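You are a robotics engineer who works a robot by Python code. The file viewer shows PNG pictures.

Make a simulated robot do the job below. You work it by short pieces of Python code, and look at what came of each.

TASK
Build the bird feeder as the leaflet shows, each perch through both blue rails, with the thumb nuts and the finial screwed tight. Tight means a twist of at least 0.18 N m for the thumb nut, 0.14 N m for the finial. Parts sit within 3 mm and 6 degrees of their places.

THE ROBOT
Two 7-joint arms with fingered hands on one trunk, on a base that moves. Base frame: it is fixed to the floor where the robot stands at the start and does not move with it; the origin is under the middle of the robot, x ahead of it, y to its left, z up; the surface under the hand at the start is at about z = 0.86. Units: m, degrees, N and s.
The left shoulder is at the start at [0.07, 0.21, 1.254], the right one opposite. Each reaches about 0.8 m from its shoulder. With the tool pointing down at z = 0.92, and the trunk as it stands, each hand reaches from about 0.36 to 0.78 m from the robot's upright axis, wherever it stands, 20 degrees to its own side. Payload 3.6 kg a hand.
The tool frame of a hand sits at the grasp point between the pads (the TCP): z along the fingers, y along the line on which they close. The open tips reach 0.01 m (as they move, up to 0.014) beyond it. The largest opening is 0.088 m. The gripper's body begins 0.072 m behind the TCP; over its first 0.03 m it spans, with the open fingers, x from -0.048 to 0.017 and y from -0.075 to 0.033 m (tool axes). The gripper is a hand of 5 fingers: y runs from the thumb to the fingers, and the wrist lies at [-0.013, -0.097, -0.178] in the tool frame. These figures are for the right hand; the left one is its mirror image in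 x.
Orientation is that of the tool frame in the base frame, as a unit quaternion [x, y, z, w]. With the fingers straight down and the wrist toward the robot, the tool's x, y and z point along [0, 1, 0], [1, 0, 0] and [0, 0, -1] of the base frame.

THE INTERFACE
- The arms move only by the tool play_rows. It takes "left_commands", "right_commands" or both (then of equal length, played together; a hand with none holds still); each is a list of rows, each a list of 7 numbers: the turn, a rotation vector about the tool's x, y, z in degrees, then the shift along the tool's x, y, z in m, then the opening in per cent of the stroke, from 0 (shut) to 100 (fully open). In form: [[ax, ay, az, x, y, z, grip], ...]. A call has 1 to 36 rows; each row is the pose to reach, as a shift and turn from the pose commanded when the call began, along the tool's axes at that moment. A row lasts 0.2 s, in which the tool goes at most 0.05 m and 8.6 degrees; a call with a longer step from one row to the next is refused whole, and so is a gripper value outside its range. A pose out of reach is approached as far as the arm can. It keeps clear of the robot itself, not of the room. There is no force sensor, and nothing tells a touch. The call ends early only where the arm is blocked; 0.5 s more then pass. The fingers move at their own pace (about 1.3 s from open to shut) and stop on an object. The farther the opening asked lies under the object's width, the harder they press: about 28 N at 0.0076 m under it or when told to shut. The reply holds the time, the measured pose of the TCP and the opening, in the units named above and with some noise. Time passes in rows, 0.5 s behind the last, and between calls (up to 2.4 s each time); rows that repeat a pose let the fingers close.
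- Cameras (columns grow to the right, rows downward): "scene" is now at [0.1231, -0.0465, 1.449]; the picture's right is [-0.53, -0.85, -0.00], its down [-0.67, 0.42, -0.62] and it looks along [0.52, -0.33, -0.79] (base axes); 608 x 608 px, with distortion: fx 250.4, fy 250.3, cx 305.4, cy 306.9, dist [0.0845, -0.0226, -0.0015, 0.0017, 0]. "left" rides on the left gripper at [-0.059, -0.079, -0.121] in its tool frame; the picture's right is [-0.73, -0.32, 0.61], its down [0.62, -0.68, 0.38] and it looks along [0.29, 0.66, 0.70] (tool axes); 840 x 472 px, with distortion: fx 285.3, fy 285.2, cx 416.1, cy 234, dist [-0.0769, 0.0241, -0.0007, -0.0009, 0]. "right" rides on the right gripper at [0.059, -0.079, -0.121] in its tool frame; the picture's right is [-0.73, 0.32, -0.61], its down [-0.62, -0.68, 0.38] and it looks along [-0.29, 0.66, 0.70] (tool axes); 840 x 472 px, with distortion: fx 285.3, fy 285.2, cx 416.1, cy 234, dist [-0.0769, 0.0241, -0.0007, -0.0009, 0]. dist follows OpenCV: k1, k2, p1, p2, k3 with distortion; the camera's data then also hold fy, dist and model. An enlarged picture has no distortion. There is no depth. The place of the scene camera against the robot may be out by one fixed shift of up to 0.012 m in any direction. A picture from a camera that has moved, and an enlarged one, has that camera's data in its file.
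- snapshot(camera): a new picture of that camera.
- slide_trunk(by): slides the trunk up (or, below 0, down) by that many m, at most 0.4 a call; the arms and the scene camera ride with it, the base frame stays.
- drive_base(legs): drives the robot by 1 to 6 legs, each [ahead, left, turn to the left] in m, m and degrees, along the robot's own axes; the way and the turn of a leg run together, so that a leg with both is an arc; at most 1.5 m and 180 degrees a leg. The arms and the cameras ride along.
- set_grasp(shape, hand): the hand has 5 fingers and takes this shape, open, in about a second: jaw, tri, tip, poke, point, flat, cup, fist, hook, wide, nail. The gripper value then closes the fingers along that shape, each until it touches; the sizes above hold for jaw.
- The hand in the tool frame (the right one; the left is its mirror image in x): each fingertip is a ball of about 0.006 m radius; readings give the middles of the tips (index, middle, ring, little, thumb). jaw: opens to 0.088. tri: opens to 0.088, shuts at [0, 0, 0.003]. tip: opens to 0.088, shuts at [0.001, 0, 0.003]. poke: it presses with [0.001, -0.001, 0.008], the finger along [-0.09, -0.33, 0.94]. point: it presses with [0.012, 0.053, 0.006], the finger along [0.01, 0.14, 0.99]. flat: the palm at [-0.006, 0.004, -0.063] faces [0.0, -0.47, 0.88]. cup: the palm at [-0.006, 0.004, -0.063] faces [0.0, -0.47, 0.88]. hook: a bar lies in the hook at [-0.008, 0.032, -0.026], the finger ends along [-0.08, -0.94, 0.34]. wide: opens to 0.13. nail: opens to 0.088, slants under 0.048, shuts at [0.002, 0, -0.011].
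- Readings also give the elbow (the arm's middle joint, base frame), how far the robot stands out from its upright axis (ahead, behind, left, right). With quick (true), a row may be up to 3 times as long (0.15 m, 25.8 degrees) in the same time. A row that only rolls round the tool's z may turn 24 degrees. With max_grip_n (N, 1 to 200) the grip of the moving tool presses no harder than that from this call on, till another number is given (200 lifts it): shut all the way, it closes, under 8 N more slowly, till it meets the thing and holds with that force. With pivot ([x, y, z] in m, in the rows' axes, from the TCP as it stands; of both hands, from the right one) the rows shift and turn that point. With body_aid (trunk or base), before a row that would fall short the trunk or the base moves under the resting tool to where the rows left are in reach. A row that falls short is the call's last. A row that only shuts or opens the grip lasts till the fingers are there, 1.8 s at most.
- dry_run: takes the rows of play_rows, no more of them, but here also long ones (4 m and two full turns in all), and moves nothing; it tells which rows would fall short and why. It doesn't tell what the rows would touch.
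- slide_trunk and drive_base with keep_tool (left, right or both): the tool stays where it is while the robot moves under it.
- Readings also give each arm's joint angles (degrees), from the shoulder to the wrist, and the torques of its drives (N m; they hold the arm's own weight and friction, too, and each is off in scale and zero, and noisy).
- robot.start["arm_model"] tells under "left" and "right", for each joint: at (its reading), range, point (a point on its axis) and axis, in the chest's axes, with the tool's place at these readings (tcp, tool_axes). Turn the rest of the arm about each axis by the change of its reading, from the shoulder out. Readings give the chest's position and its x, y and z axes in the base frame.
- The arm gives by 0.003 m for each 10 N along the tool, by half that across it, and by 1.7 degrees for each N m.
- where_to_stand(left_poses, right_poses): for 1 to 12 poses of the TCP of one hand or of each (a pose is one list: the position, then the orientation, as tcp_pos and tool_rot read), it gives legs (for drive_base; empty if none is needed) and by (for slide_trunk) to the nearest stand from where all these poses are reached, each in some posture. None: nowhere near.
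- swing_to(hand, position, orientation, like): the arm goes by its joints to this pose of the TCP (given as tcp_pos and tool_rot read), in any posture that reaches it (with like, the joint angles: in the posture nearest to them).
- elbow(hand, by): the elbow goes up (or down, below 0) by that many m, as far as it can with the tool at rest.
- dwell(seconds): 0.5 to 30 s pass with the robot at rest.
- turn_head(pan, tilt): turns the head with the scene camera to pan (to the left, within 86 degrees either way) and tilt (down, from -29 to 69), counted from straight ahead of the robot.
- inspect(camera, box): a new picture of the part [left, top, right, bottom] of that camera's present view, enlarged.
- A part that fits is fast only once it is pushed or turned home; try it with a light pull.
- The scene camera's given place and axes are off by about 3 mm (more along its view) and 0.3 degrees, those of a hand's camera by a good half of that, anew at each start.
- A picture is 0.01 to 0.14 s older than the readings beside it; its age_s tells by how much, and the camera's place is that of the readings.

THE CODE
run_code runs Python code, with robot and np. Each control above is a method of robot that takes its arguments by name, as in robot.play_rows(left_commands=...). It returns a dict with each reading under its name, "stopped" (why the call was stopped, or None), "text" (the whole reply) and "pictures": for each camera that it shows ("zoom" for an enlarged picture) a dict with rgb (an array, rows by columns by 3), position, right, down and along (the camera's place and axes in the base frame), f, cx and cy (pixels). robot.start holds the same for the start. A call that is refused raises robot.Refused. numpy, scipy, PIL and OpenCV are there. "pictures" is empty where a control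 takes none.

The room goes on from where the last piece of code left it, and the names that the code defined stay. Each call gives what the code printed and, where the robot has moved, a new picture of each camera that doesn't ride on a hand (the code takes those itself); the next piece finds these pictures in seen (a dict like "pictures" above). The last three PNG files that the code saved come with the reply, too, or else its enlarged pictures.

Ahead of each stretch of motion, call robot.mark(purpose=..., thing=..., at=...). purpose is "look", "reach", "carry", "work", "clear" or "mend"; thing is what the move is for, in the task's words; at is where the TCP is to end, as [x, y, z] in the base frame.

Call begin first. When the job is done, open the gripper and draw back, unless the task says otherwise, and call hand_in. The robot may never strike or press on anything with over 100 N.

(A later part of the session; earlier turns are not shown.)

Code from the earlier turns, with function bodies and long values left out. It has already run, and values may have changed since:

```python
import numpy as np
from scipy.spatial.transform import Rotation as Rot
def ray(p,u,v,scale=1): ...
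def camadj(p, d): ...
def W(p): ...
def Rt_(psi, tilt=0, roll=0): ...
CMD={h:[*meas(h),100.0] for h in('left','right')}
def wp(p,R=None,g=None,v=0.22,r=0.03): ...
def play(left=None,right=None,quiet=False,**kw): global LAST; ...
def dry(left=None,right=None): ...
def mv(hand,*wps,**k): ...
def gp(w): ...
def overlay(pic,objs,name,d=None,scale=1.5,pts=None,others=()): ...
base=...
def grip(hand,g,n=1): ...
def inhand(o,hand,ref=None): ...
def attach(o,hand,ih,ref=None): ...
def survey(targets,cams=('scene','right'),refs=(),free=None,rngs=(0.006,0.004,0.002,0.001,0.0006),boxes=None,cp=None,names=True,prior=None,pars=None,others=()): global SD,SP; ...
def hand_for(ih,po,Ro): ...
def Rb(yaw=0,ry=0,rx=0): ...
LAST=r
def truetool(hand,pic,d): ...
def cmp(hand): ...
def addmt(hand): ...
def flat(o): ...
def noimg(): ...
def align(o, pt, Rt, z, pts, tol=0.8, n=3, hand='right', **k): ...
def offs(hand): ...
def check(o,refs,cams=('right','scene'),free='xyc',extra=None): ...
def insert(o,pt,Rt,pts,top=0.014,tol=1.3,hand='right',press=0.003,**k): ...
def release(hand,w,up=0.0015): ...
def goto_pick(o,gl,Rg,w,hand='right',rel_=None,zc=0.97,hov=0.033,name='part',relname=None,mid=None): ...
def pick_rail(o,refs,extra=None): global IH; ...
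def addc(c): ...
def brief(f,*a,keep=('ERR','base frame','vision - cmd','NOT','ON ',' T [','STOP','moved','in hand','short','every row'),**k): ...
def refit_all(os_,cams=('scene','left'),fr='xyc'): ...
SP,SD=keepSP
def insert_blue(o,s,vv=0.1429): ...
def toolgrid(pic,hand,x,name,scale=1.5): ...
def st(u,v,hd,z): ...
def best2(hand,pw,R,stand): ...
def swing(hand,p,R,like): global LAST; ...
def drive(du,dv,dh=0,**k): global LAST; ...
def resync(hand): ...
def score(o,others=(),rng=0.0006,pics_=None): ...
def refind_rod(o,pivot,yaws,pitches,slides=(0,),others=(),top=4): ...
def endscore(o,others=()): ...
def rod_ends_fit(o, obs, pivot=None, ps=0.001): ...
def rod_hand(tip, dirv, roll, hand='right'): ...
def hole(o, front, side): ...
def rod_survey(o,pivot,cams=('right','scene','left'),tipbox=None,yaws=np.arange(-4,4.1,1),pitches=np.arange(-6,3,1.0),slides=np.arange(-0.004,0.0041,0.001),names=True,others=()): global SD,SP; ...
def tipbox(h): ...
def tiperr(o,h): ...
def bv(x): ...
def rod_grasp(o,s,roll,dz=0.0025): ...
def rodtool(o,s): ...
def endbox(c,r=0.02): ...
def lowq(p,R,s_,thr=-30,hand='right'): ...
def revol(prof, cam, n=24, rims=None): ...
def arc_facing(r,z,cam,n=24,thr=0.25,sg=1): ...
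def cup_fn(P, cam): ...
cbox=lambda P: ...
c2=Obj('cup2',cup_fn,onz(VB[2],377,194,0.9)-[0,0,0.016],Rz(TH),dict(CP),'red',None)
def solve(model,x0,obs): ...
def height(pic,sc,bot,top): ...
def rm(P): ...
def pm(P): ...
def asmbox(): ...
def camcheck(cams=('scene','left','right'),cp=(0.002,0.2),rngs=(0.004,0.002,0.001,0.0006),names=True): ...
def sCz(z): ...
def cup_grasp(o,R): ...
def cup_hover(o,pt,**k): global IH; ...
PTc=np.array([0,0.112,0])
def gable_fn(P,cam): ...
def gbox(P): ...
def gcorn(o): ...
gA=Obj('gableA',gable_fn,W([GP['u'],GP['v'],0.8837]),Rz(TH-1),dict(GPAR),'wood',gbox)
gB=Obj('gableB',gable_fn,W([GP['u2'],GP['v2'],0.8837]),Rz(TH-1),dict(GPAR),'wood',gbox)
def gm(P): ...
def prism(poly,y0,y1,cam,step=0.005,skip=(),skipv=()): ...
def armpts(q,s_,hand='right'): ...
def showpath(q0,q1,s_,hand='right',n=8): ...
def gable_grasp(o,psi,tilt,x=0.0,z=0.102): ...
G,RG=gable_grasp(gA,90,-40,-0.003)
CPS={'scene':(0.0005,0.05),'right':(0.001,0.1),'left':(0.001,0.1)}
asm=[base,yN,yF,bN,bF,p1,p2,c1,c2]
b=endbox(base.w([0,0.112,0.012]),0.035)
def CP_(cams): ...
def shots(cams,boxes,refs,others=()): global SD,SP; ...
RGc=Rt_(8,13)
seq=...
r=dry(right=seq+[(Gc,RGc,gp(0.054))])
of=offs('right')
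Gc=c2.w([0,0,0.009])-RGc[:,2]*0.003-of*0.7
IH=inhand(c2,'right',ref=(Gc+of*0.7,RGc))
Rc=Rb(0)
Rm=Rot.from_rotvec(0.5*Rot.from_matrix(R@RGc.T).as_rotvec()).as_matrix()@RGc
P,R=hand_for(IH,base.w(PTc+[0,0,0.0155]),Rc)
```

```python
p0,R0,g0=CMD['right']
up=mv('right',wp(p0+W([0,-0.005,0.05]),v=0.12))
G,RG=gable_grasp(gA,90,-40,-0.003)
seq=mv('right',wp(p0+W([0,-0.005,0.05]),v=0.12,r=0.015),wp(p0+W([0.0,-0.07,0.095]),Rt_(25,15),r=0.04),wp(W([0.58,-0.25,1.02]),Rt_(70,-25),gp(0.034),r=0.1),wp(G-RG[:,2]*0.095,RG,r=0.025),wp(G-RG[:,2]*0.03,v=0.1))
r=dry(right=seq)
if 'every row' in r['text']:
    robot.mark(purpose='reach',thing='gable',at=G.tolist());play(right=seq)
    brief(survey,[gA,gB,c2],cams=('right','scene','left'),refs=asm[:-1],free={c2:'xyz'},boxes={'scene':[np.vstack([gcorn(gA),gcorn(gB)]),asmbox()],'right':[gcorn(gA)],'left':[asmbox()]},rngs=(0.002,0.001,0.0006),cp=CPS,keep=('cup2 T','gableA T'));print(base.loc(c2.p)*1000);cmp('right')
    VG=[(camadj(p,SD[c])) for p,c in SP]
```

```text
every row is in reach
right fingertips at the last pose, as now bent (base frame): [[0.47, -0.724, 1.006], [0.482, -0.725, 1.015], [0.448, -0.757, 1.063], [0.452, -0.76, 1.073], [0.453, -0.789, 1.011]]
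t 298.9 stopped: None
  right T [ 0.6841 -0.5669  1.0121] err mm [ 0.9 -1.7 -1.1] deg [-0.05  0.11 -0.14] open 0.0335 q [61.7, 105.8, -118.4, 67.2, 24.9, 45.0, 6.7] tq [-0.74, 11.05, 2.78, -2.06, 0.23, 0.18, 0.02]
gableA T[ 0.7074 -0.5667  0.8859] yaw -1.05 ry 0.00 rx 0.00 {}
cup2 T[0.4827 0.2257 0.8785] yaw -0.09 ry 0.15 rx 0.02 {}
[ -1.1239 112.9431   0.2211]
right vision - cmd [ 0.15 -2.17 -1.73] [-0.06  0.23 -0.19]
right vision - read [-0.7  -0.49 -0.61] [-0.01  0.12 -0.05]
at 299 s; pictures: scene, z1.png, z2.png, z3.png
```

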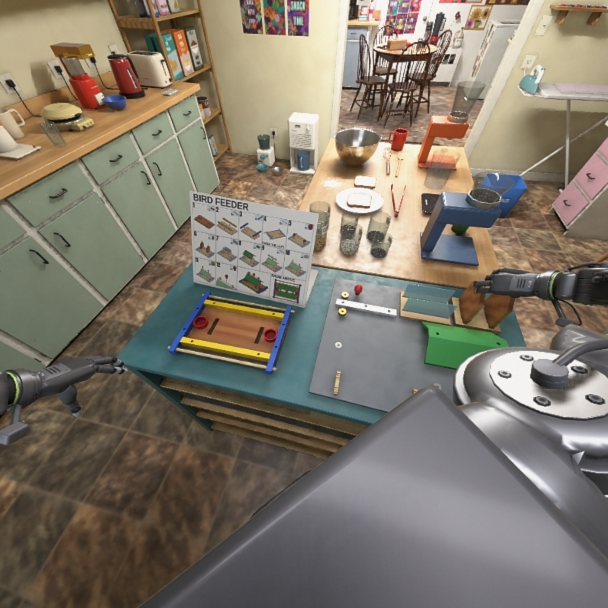

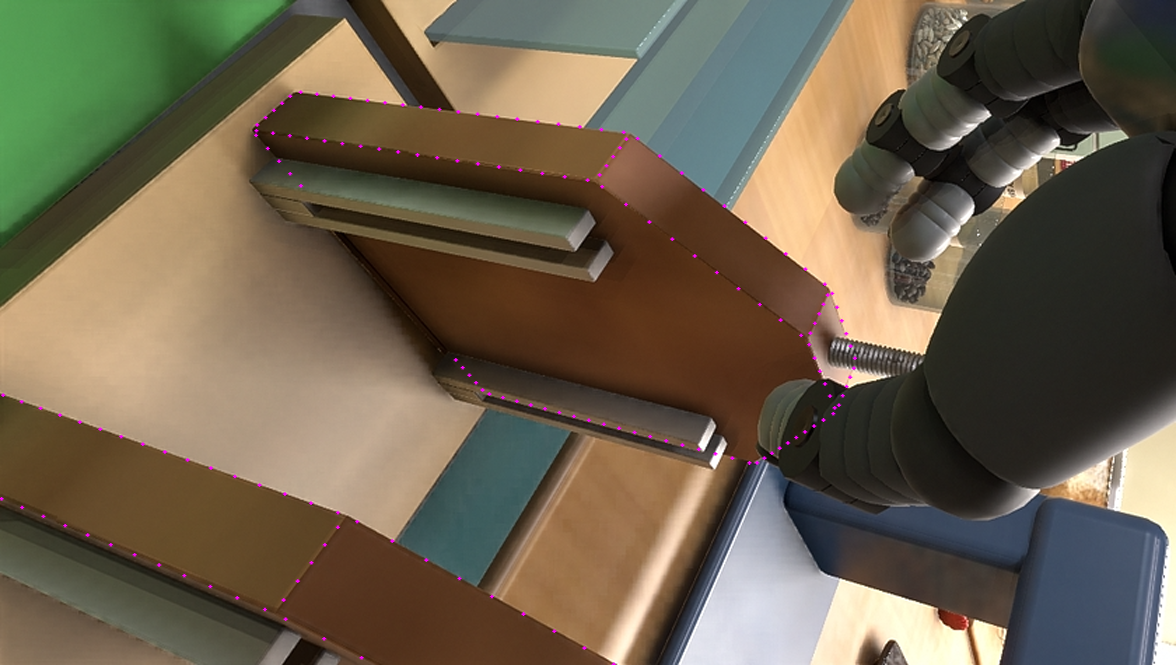

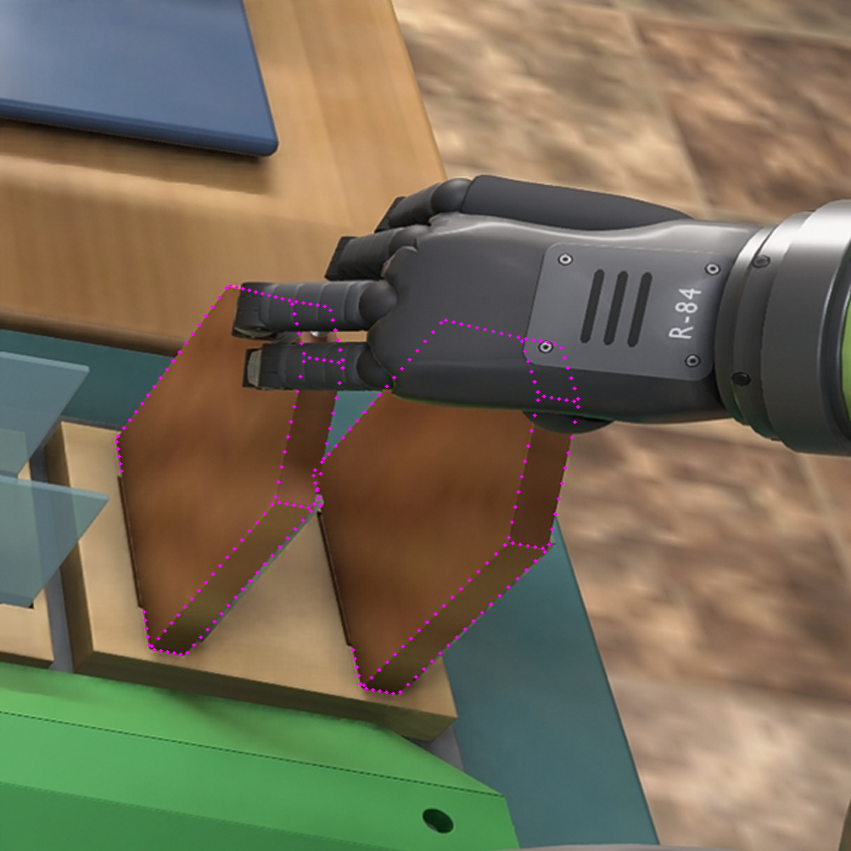

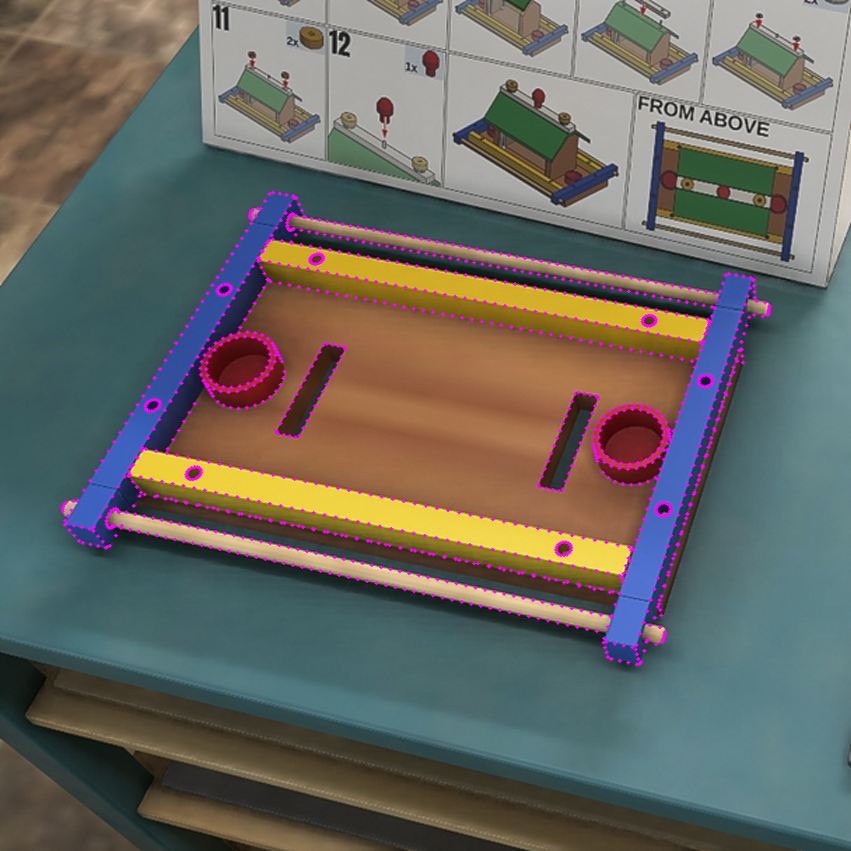

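```python
def onplane(pic,u,v,sc,o,ax,val):
    c,d=ray(pic,u,v,sc);c=o.loc(c);d=o.R.T@d;return c+d*(val-c[ax])/d[ax]
for uv in[(586,208),(594,222),(605,241),(612,254),(709,417),(714,427),(721,436),(726,446)]: print(uv,(onplane(VG[0],*uv,1.4,gA,1,-0.006)*1000).round(1))
zt=onplane(VG[0],586,208,1.4,gA,1,-0.006)[2]
for uv in[(568,236),(575,250),(588,268),(594,281),(697,439),(702,450),(708,459),(714,469)]: print(uv,(onplane(VG[0],*uv,1.4,gA,2,zt)*1000).round(1))
print('stop',(onplane(VG[0],306,203,1.4,gA,1,-0.013)*1000).round(1),(onplane(VG[0],250,180,1.4,gA,1,-0.013)*1000).round(1))
of=offs('right');G,RG=gable_grasp(gA,90,-40,-0.003);G=G-of*0.8
play(right=mv('right',wp(G,RG,gp(0.03),v=0.07))+[(G,RG,gp(0.03)),(G,RG,0)],max_grip_n=14);print(LAST['right_fingertips'])
IH=inhand(gA,'right',ref=(G+of*0.8,RG))
robot.mark(purpose='carry',thing='gable',at=base.w([0,0.075,0.104]).tolist())
play(right=mv('right',wp(G+[0,0,0.018],v=0.04,r=0),wp(G+[0,0,0.05],v=0.1)))
gA.par['ten']=1;attach(gA,'right',IH)
brief(survey,[gA],cams=('right','scene'),refs=[gB]+asm,boxes={'scene':[np.vstack([gcorn(gA),gcorn(gB)]),asmbox()],'right':[gcorn(gA)]},rngs=(0.004,0.003,0.002,0.001,0.0006),cp=CP_(('right','scene')),keep=('gableA T',));IH=inhand(gA,'right')
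```

```text
(586, 208) [-42.1  -6.   78.9]
(594, 222) [-38.3  -6.   78.9]
(605, 241) [-33.   -6.   78.8]
(612, 254) [-29.2  -6.   78.6]
(709, 417) [29.9 -6.  78.7]
(714, 427) [34.6 -6.  78.4]
(721, 436) [38.6 -6.  78.9]
(726, 446) [43.6 -6.  78.6]
(568, 236) [-41.6 -12.1  78.9]
(575, 250) [-38.2 -12.4  78.9]
(588, 268) [-32.8 -12.1  78.9]
(594, 281) [-29.5 -12.5  78.9]
(697, 439) [ 29.2 -11.9  78.9]
(702, 450) [ 33.4 -12.3  78.9]
(708, 459) [ 37.8 -12.3  78.9]
(714, 469) [ 42.6 -12.4  78.9]
stop [-38.3 -13.   13.3] [-42.8 -13.    1.3]
t 301.6 stopped: None
  right T [ 0.7035 -0.5656  0.9913] err mm [ 1.1 -1.8 -0.3] deg [ 0.08  0.23 -0.21] open 0.0078 q [63.7, 98.6, -125.6, 58.2, 31.8, 48.8, 4.6] tq [0.95, 10.67, 1.91, -2.5, 0.23, 0.18, 0.05]
[[0.0075, 0.0081, 0.0032], [-0.0076, 0.0079, 0.0027], [-0.0205, -0.0061, -0.0484], [-0.0294, -0.0068, -0.0546], [0.0003, -0.0116, 0.0015]]
gableA in hand [63.3 -1.  83.1] [-90.  40.   0.]
t 303.2 stopped: None
  right T [ 0.7031 -0.5642  1.0416] err mm [ 0.7 -0.3 -0. ] deg [ 0.08  0.23 -0.21] open 0.0064 q [58.2, 106.8, -109.5, 66.2, 17.4, 45.2, 14.8] tq [-0.07, 12.57, 3.17, -2.72, 0.28, 0.23, 0.03]
gableA T[ 0.7081 -0.5678  0.936 ] yaw -2.79 ry -0.75 rx 0.11 {}
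gableA in hand [63.4 -3.9 84.6] [-92.25  39.23  -1.34]
at 303 s; pictures: scene, z1.png, z2.png, z3.png
```

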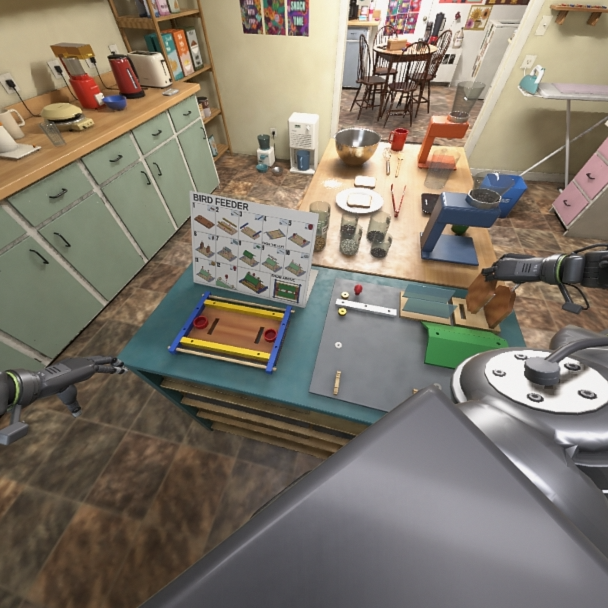

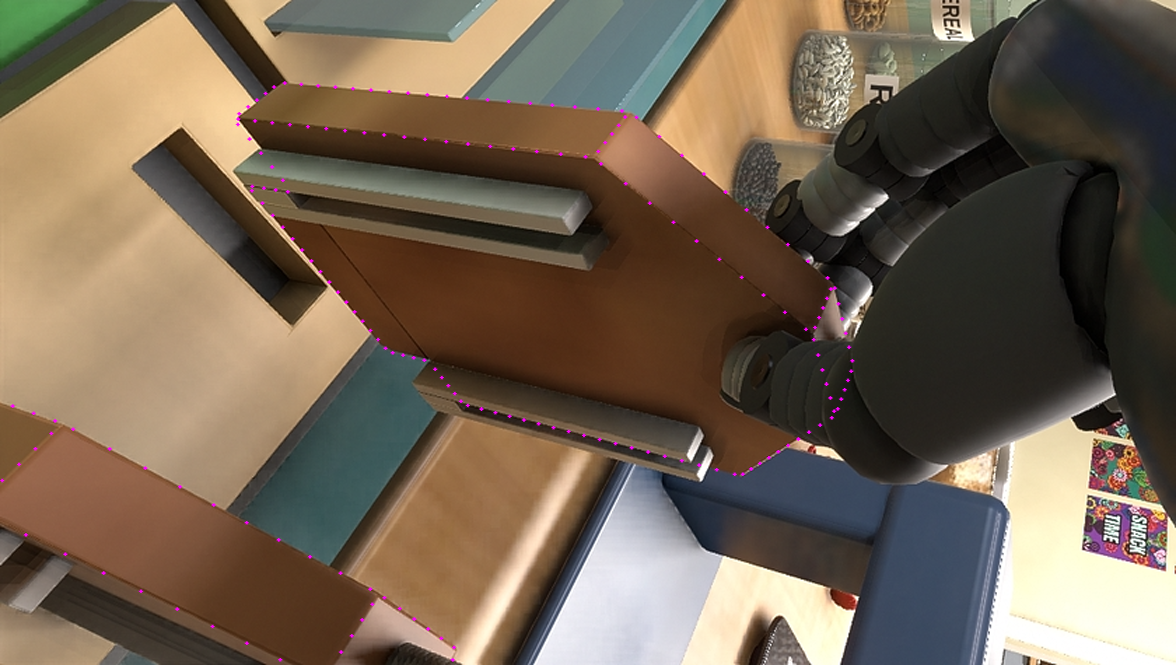

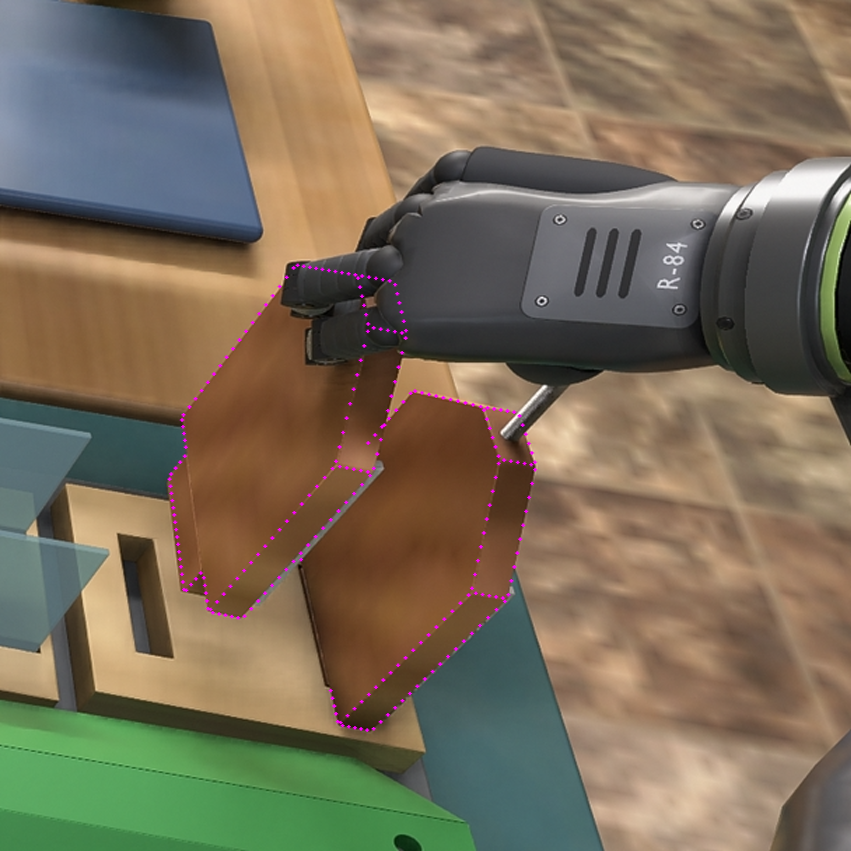

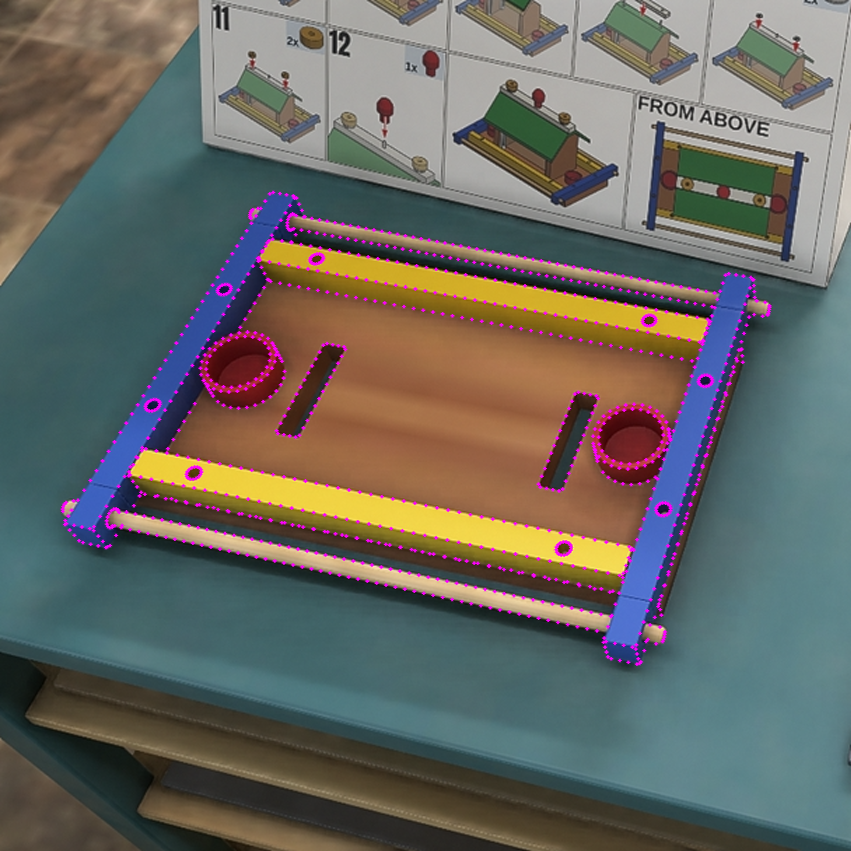

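```python
TP=np.array([[-0.03,0,-0.014],[0.03,0,-0.014],[0,0,0.1145]])
def g_hover(o,pt,Rt,refs=None,rngs=(0.004,0.003,0.002,0.001,0.0006),att=True):
    global IH
    if att: attach(o,'right',IH)
    b=np.vstack([gcorn(o),endbox(base.w(pt),0.04)])
    brief(survey,[o],cams=('scene','left','right'),refs=refs or asm,free={o:'xyzabc'},boxes={'scene':[b,asmbox()],'left':[b],'right':[b]},rngs=rngs,cp=CPS,names=False,keep=(o.name+' T',))
    for j,i in enumerate((0,2,3)): overlay(SP[i][0],[o]+(refs or asm),f'z{j+1}.png',SD[SP[i][1]],scale=1.3)
    IH=inhand(o,'right');x=(base.loc(o.w(TP))-base.loc(base.w(pt)+TP@Rt.T))*1000;print('ERR tenon ends, top',x.round(2).tolist());return x
PTg=np.array([0,0.075,0]);Rg_=Rb(0)
P,R=hand_for(IH,base.w(PTg+[0,-0.001,0.028]),Rg_);p0=CMD['right'][0]
seq=mv('right',wp(p0+W([-0.01,0.005,0.05]),v=0.12,r=0.02),wp(W([0.57,-0.3,1.09]),R,r=0.1),wp(P+W([0,-0.04,0.045]),r=0.04),wp(P+[0,0,0.02],r=0.01),wp(P,v=0.06),acc=0.4)
print(len(seq));r=dry(right=seq+[(P-[0,0,0.03],R,0)])
if 'every row' in r['text']: play(right=seq);x=g_hover(gA,PTg,Rg_)
```

```text
24
every row is in reach
right fingertips at the last pose, as now bent (base frame): [[0.515, 0.033, 0.974], [0.525, 0.029, 0.985], [0.497, 0.026, 1.037], [0.501, 0.024, 1.047], [0.513, 0.013, 0.98]]
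t 309.3 stopped: None
  right T [0.4811 0.1907 1.0128] err mm [1.8 0.  0.9] deg [0.07 0.25 0.06] open 0.0055 q [57.0, 17.1, -73.7, 80.3, 13.1, -60.5, 10.8] tq [21.45, -0.53, 3.89, 2.37, -0.32, 0.24, -0.05]
gableA T[0.4819 0.1855 0.9063] yaw 0.42 ry 2.73 rx -1.13 {}
gableA in hand [64.9 -5.1 83.3] [-91.64  41.97  -2.08]
ERR tenon ends, top [[-2.58, -2.9, 29.51], [-2.65, -2.35, 26.65], [3.49, -0.03, 27.91]]
at 309 s; pictures: scene, z1.png, z2.png, z3.png
```

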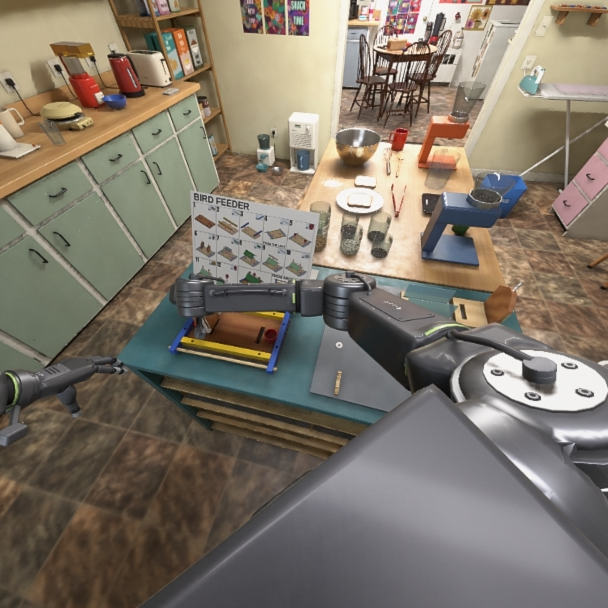

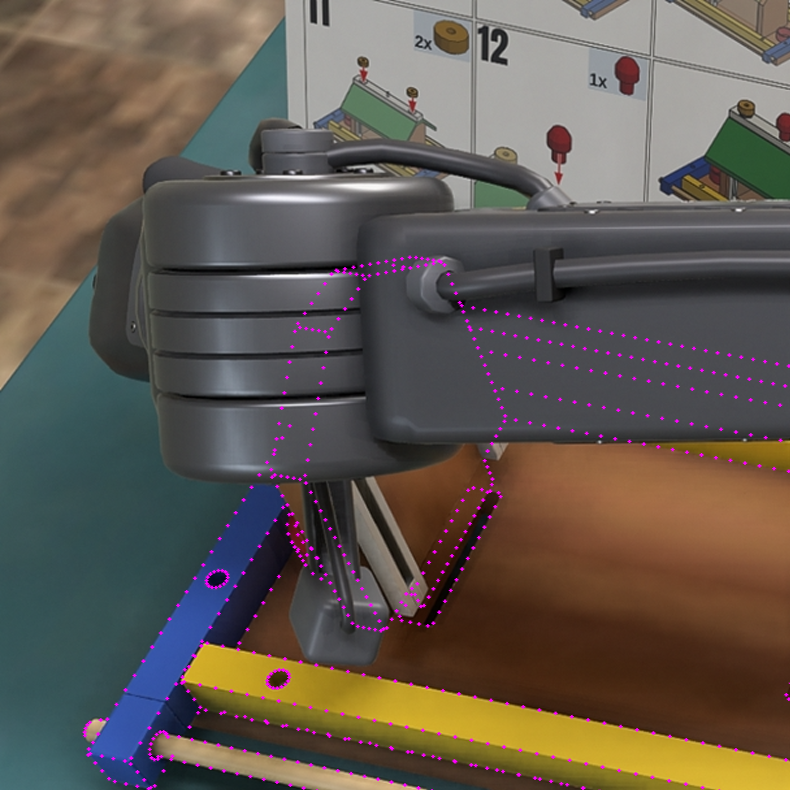

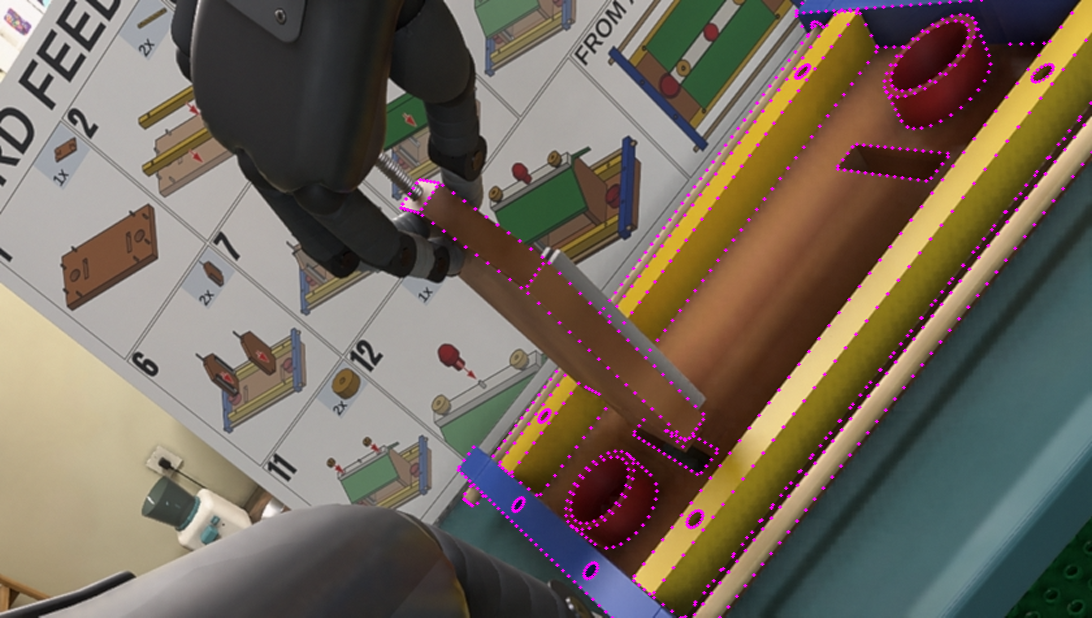

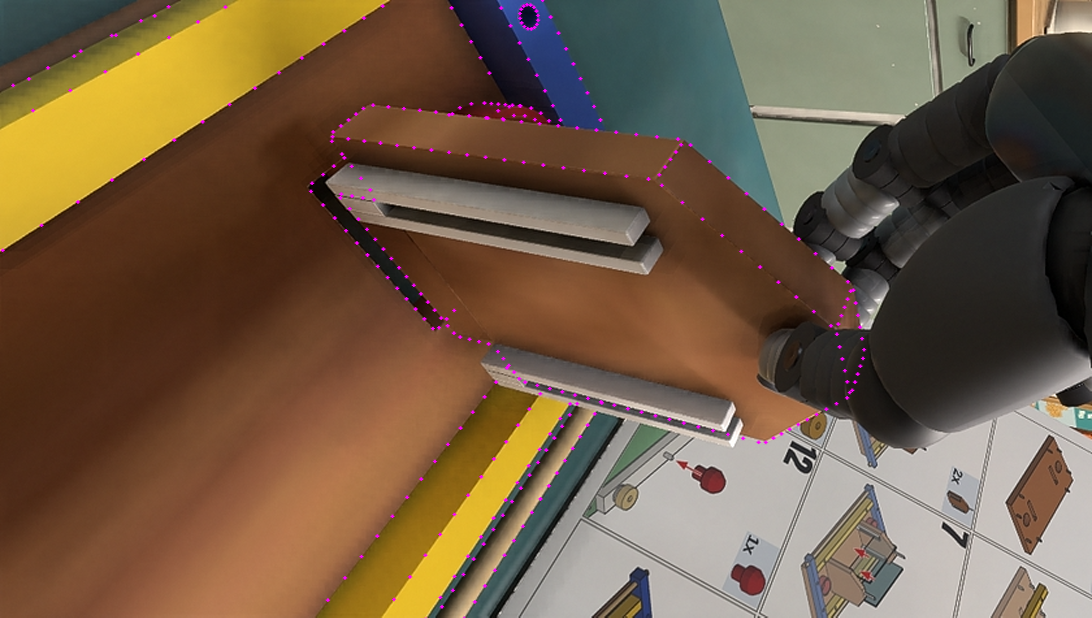

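```python
P,R=hand_for(IH,base.w(PTg+[0,0,0.0168]),Rg_)
play(right=mv('right',wp(P+[0,0,0.004],R,v=0.025,r=0.002),wp(P,v=0.02),wmax=8));x=g_hover(gA,PTg,Rg_)
```

```text
t 310.8 stopped: None
  right T [0.4763 0.1912 1.0009] err mm [0.1 0.2 0.4] deg [0.01 0.15 0.06] open 0.0055 q [55.1, 16.4, -74.8, 80.2, 7.0, -60.4, 13.8] tq [19.68, -1.36, 3.69, 2.73, -0.43, 0.19, 0.06]
gableA T[0.482  0.1861 0.8951] yaw -0.51 ry 0.25 rx -0.33 {}
gableA in hand [66.3 -6.8 82.1] [-92.22  42.2   -2.79]
ERR tenon ends, top [[-1.87, -1.61, 16.94], [-1.87, -2.04, 16.68], [-1.31, -1.1, 16.81]]
at 311 s; pictures: scene, z1.png, z2.png, z3.png
```

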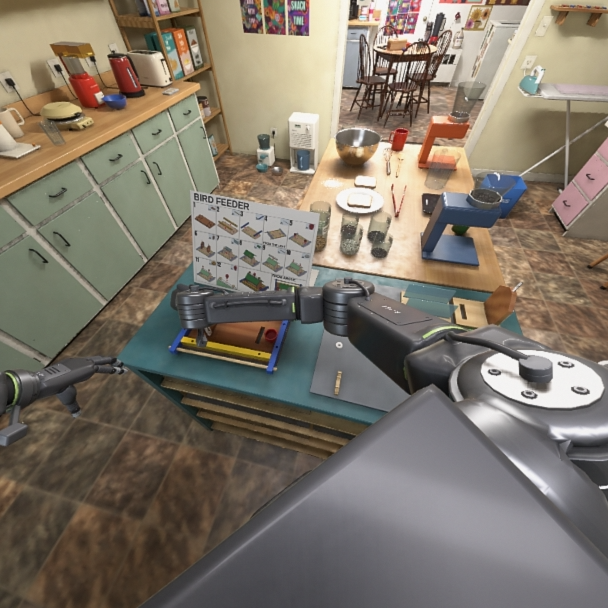

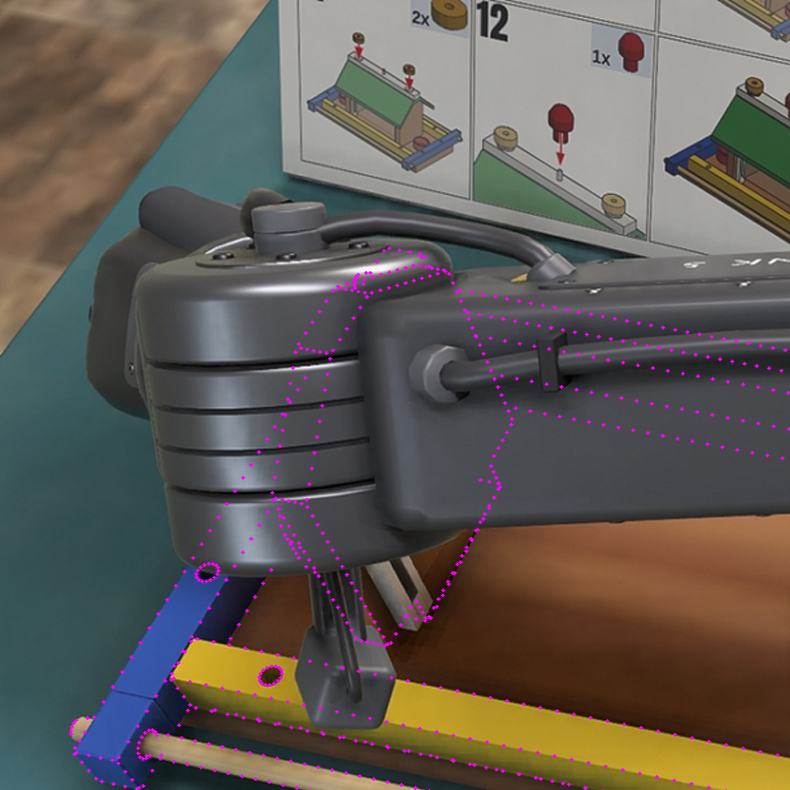

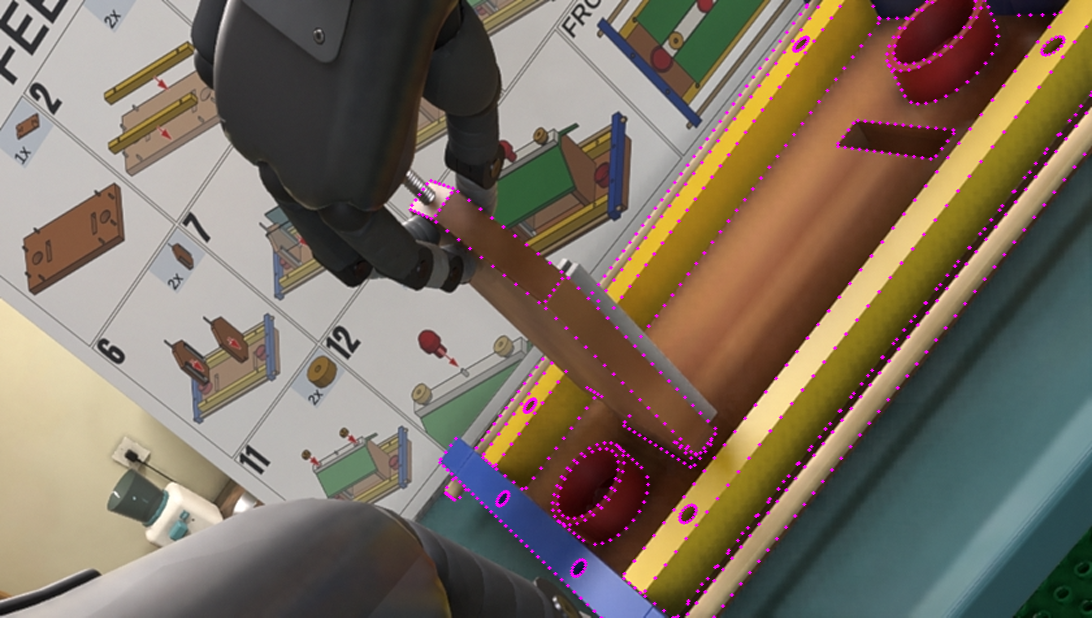

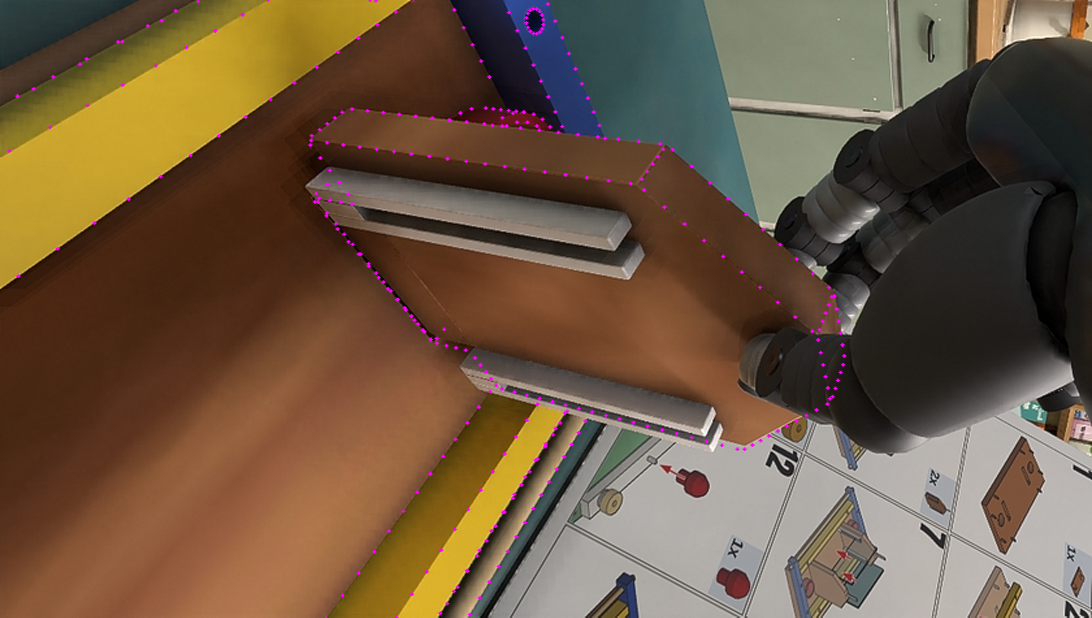

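```python
p0=CMD['right'][0].copy()
play(right=mv('right',wp(p0+bv([0.0019,0.0019,-0.0008]),v=0.012)));x=g_hover(gA,PTg,Rg_,rngs=(0.002,0.001,0.0006))
```

```text
t 311.5 stopped: None
  right T [0.4775 0.1928 0.9992] err mm [-0.7 -0.  -0.5] deg [-0.1   0.13  0.02] open 0.0055 q [55.2, 16.1, -74.8, 79.3, 7.0, -60.0, 13.7] tq [21.18, -2.08, 3.85, 2.63, -0.36, 0.23, -0.05]
gableA T[0.4835 0.1877 0.8936] yaw -0.01 ry 0.30 rx -0.58 {}
gableA in hand [67.  -7.1 82.3] [-91.54  42.27  -2.59]
ERR tenon ends, top [[-0.4, -0.34, 15.55], [-0.4, -0.24, 15.23], [0.28, 1.01, 15.38]]
at 312 s; pictures: scene, z1.png, z2.png, z3.png
```

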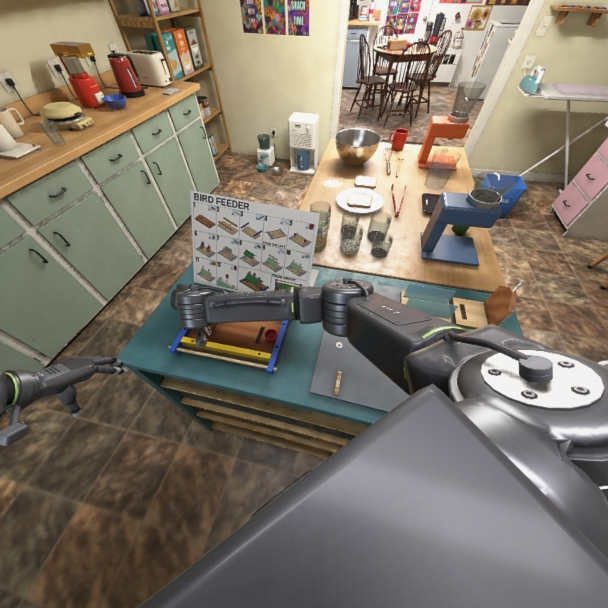

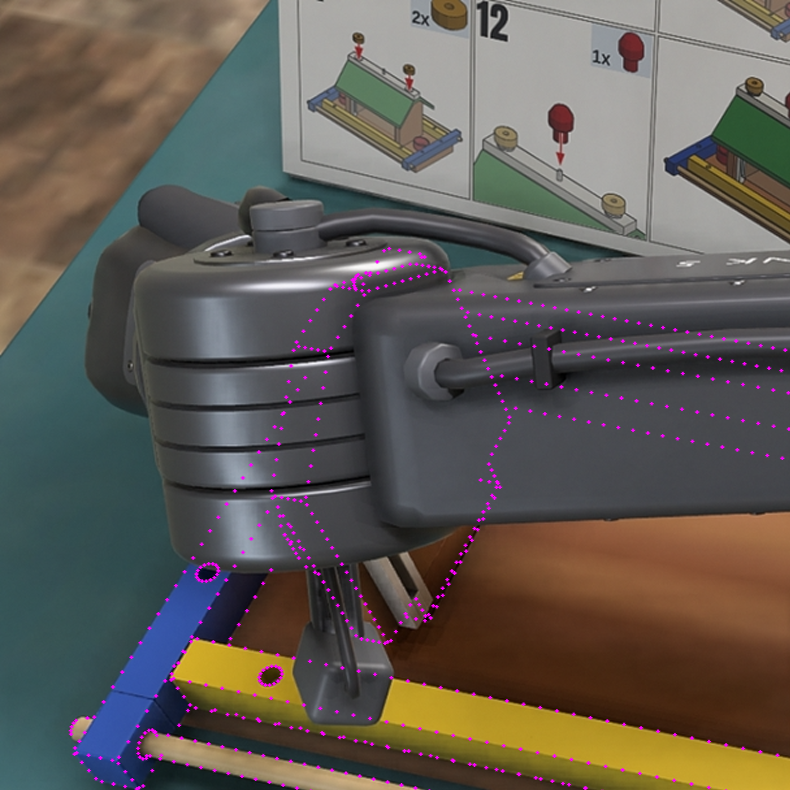

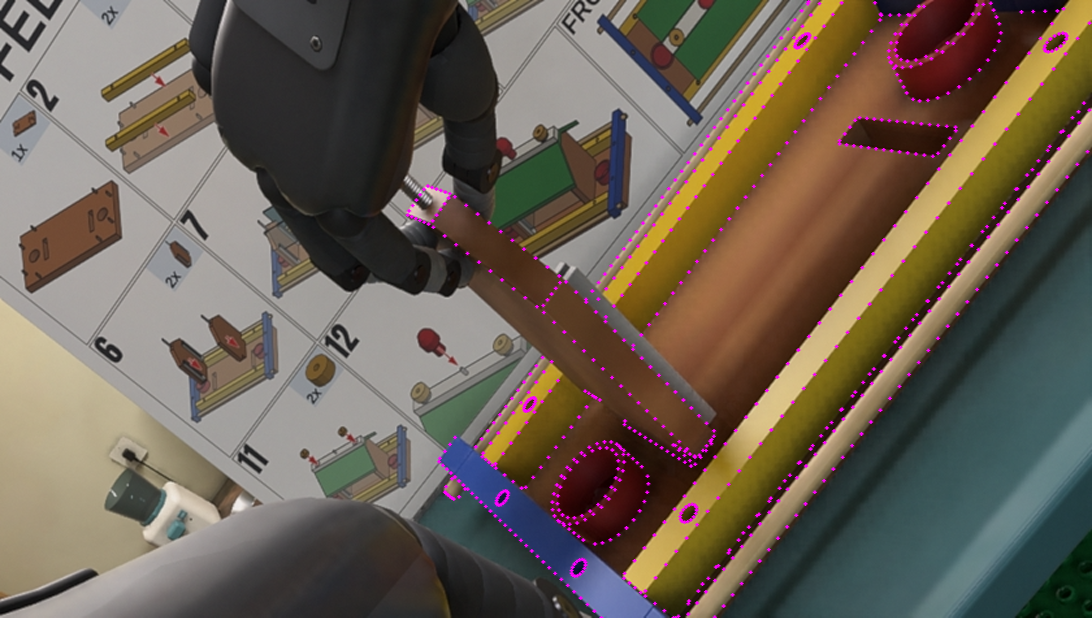

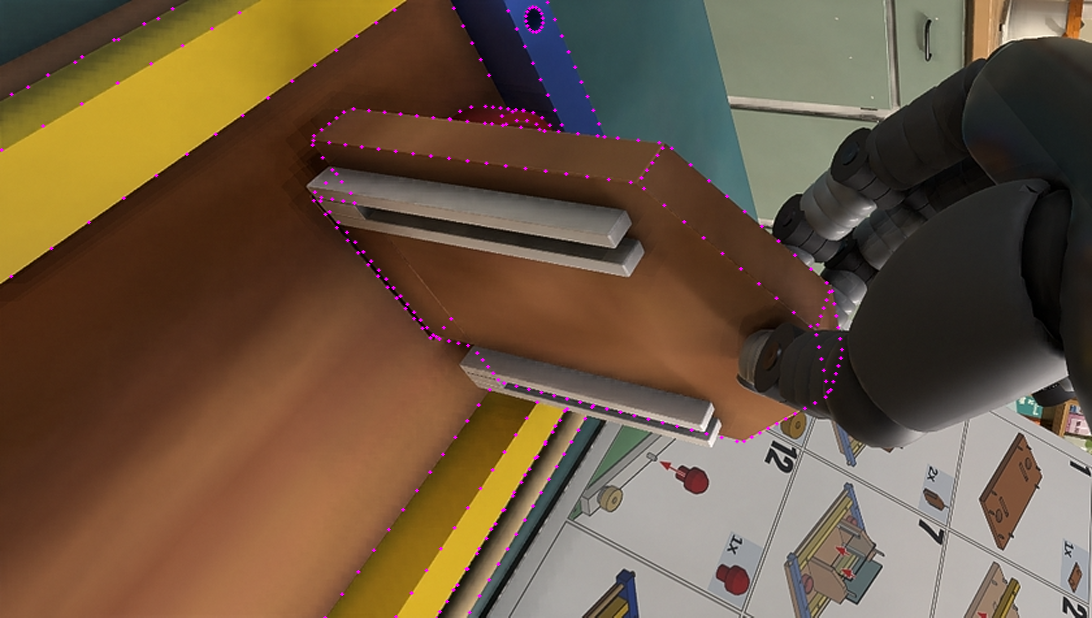

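```python
p0=CMD['right'][0].copy()
robot.mark(purpose='work',thing='gable',at=(p0-[0,0,0.0155]).tolist())
play(right=mv('right',wp(p0+bv([0.0004,0.0004,-0.001]),v=0.01,r=0),wp(p0+bv([0.0004,0.0004,-0.007]),v=0.012)));x=g_hover(gA,PTg,Rg_);noimg()
```

```text
t 312.7 stopped: None
  right T [0.4785 0.1923 0.993 ] err mm [-0.1 -0.9  0.3] deg [0.01 0.15 0.06] open 0.0056 q [54.7, 15.8, -74.9, 78.4, 6.4, -59.1, 14.0] tq [19.65, -1.94, 3.76, 2.61, -0.45, 0.25, 0.03]
gableA T[0.4839 0.1882 0.8877] yaw 0.28 ry 0.20 rx -0.55 {}
gableA in hand [66.3 -7.  81.5] [-91.15  42.18  -2.3 ]
ERR tenon ends, top [[0.09, 0.08, 9.54], [0.09, 0.47, 9.34], [0.52, 1.5, 9.43]]
at 313 s; pictures: scene, z2.png, z3.png, z1.png
```

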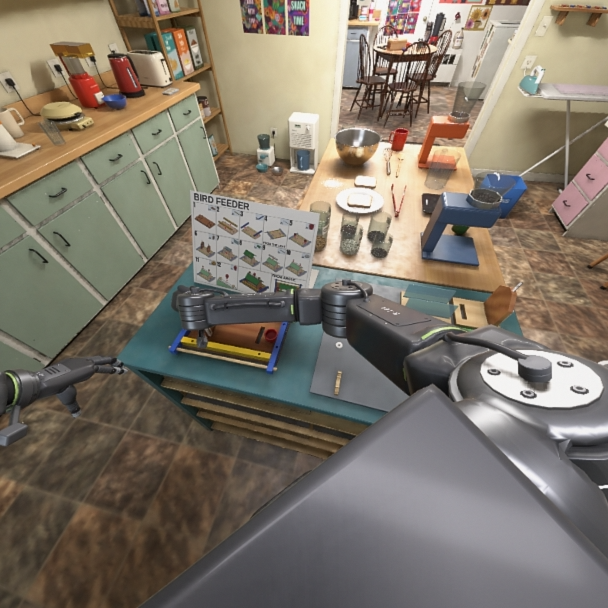

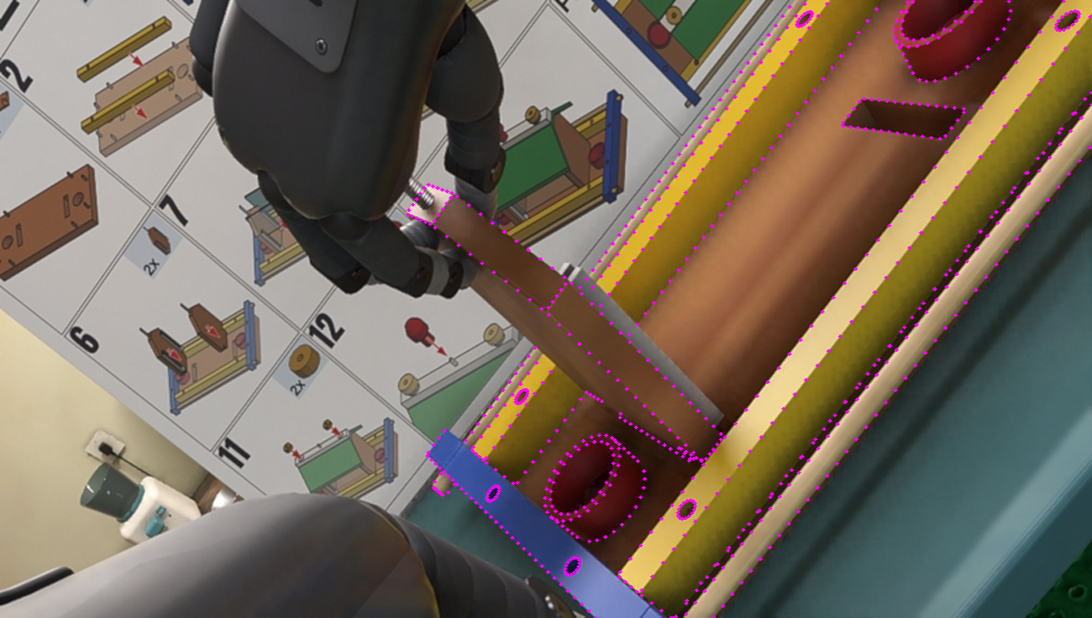

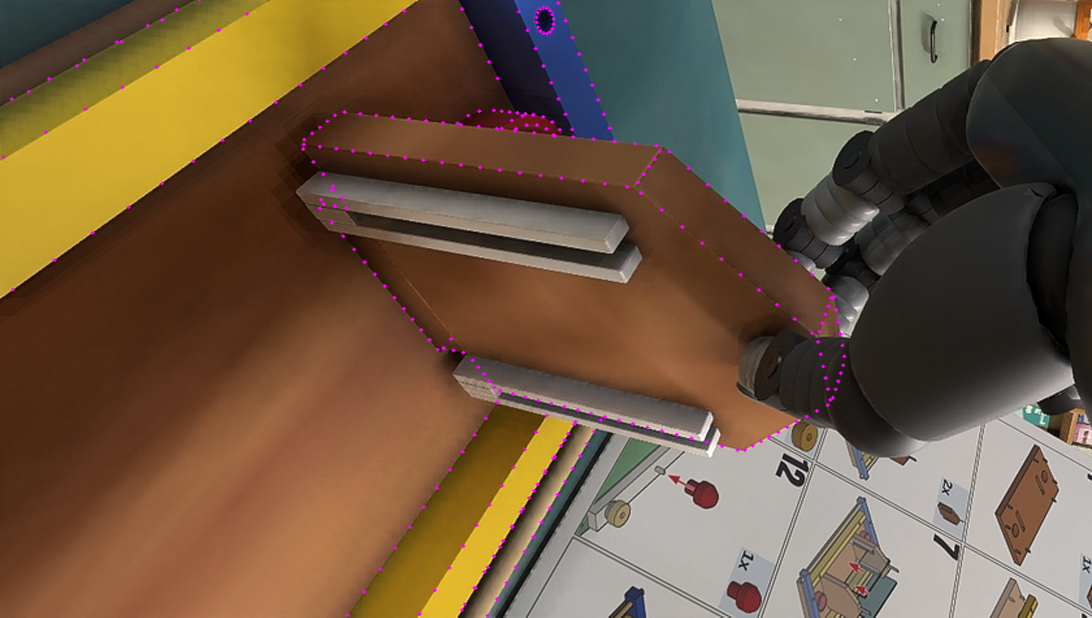

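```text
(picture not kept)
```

```python
p0=CMD['right'][0].copy()
play(right=mv('right',wp(p0+bv([-0.0002,-0.0008,-0.0128]),v=0.025)))
p0,R0,g0=CMD['right']
robot.mark(purpose='clear',thing='gable',at=(p0-R0[:,2]*0.08).tolist())
play(right=[(p0+[0,0,0.0025],R0,g0),(p0+[0,0,0.0025],R0,gp(0.034))])
gA.p=base.w(PTg);gA.R=Rg_.copy();gA.par['ten']=0;x=g_hover(gA,PTg,Rg_,att=False,rngs=(0.002,0.001,0.0006));print(LAST['right_fingertips'])
```

```text
t 313.7 stopped: None
  right T [0.478  0.1902 0.9825] err mm [-0.4 -2.3  2.6] deg [ 0.17 -0.15  0.12] open 0.0072 q [53.7, 15.4, -75.1, 77.1, 5.0, -57.8, 14.7] tq [13.31, -1.64, 2.01, 1.69, 0.29, 0.02, 0.22]
t 315.7 stopped: None
  right T [0.4777 0.191  0.9829] err mm [-0.7 -1.5  0.5] deg [ 0.05 -0.06  0.07] open 0.0343 q [53.7, 15.5, -75.1, 77.2, 5.2, -57.9, 14.6] tq [19.61, -1.46, 3.55, 2.64, -0.33, 0.16, 0.02]
gableA T[0.4836 0.1877 0.879 ] yaw -0.73 ry 0.12 rx 0.05 {}
gableA in hand [65.3 -6.7 80.2] [-92.51  42.06  -2.61]
ERR tenon ends, top [[-0.23, 0.24, 0.82], [-0.23, -0.43, 0.7], [0.03, -0.22, 0.76]]
[[0.0075, 0.0219, 0.0032], [-0.0084, 0.023, 0.0026], [-0.0212, -0.0064, -0.0483], [-0.0314, -0.0065, -0.0531], [0.0003, -0.0245, 0.0015]]
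at 316 s; pictures: scene, z1.png, z2.png, z3.png
```

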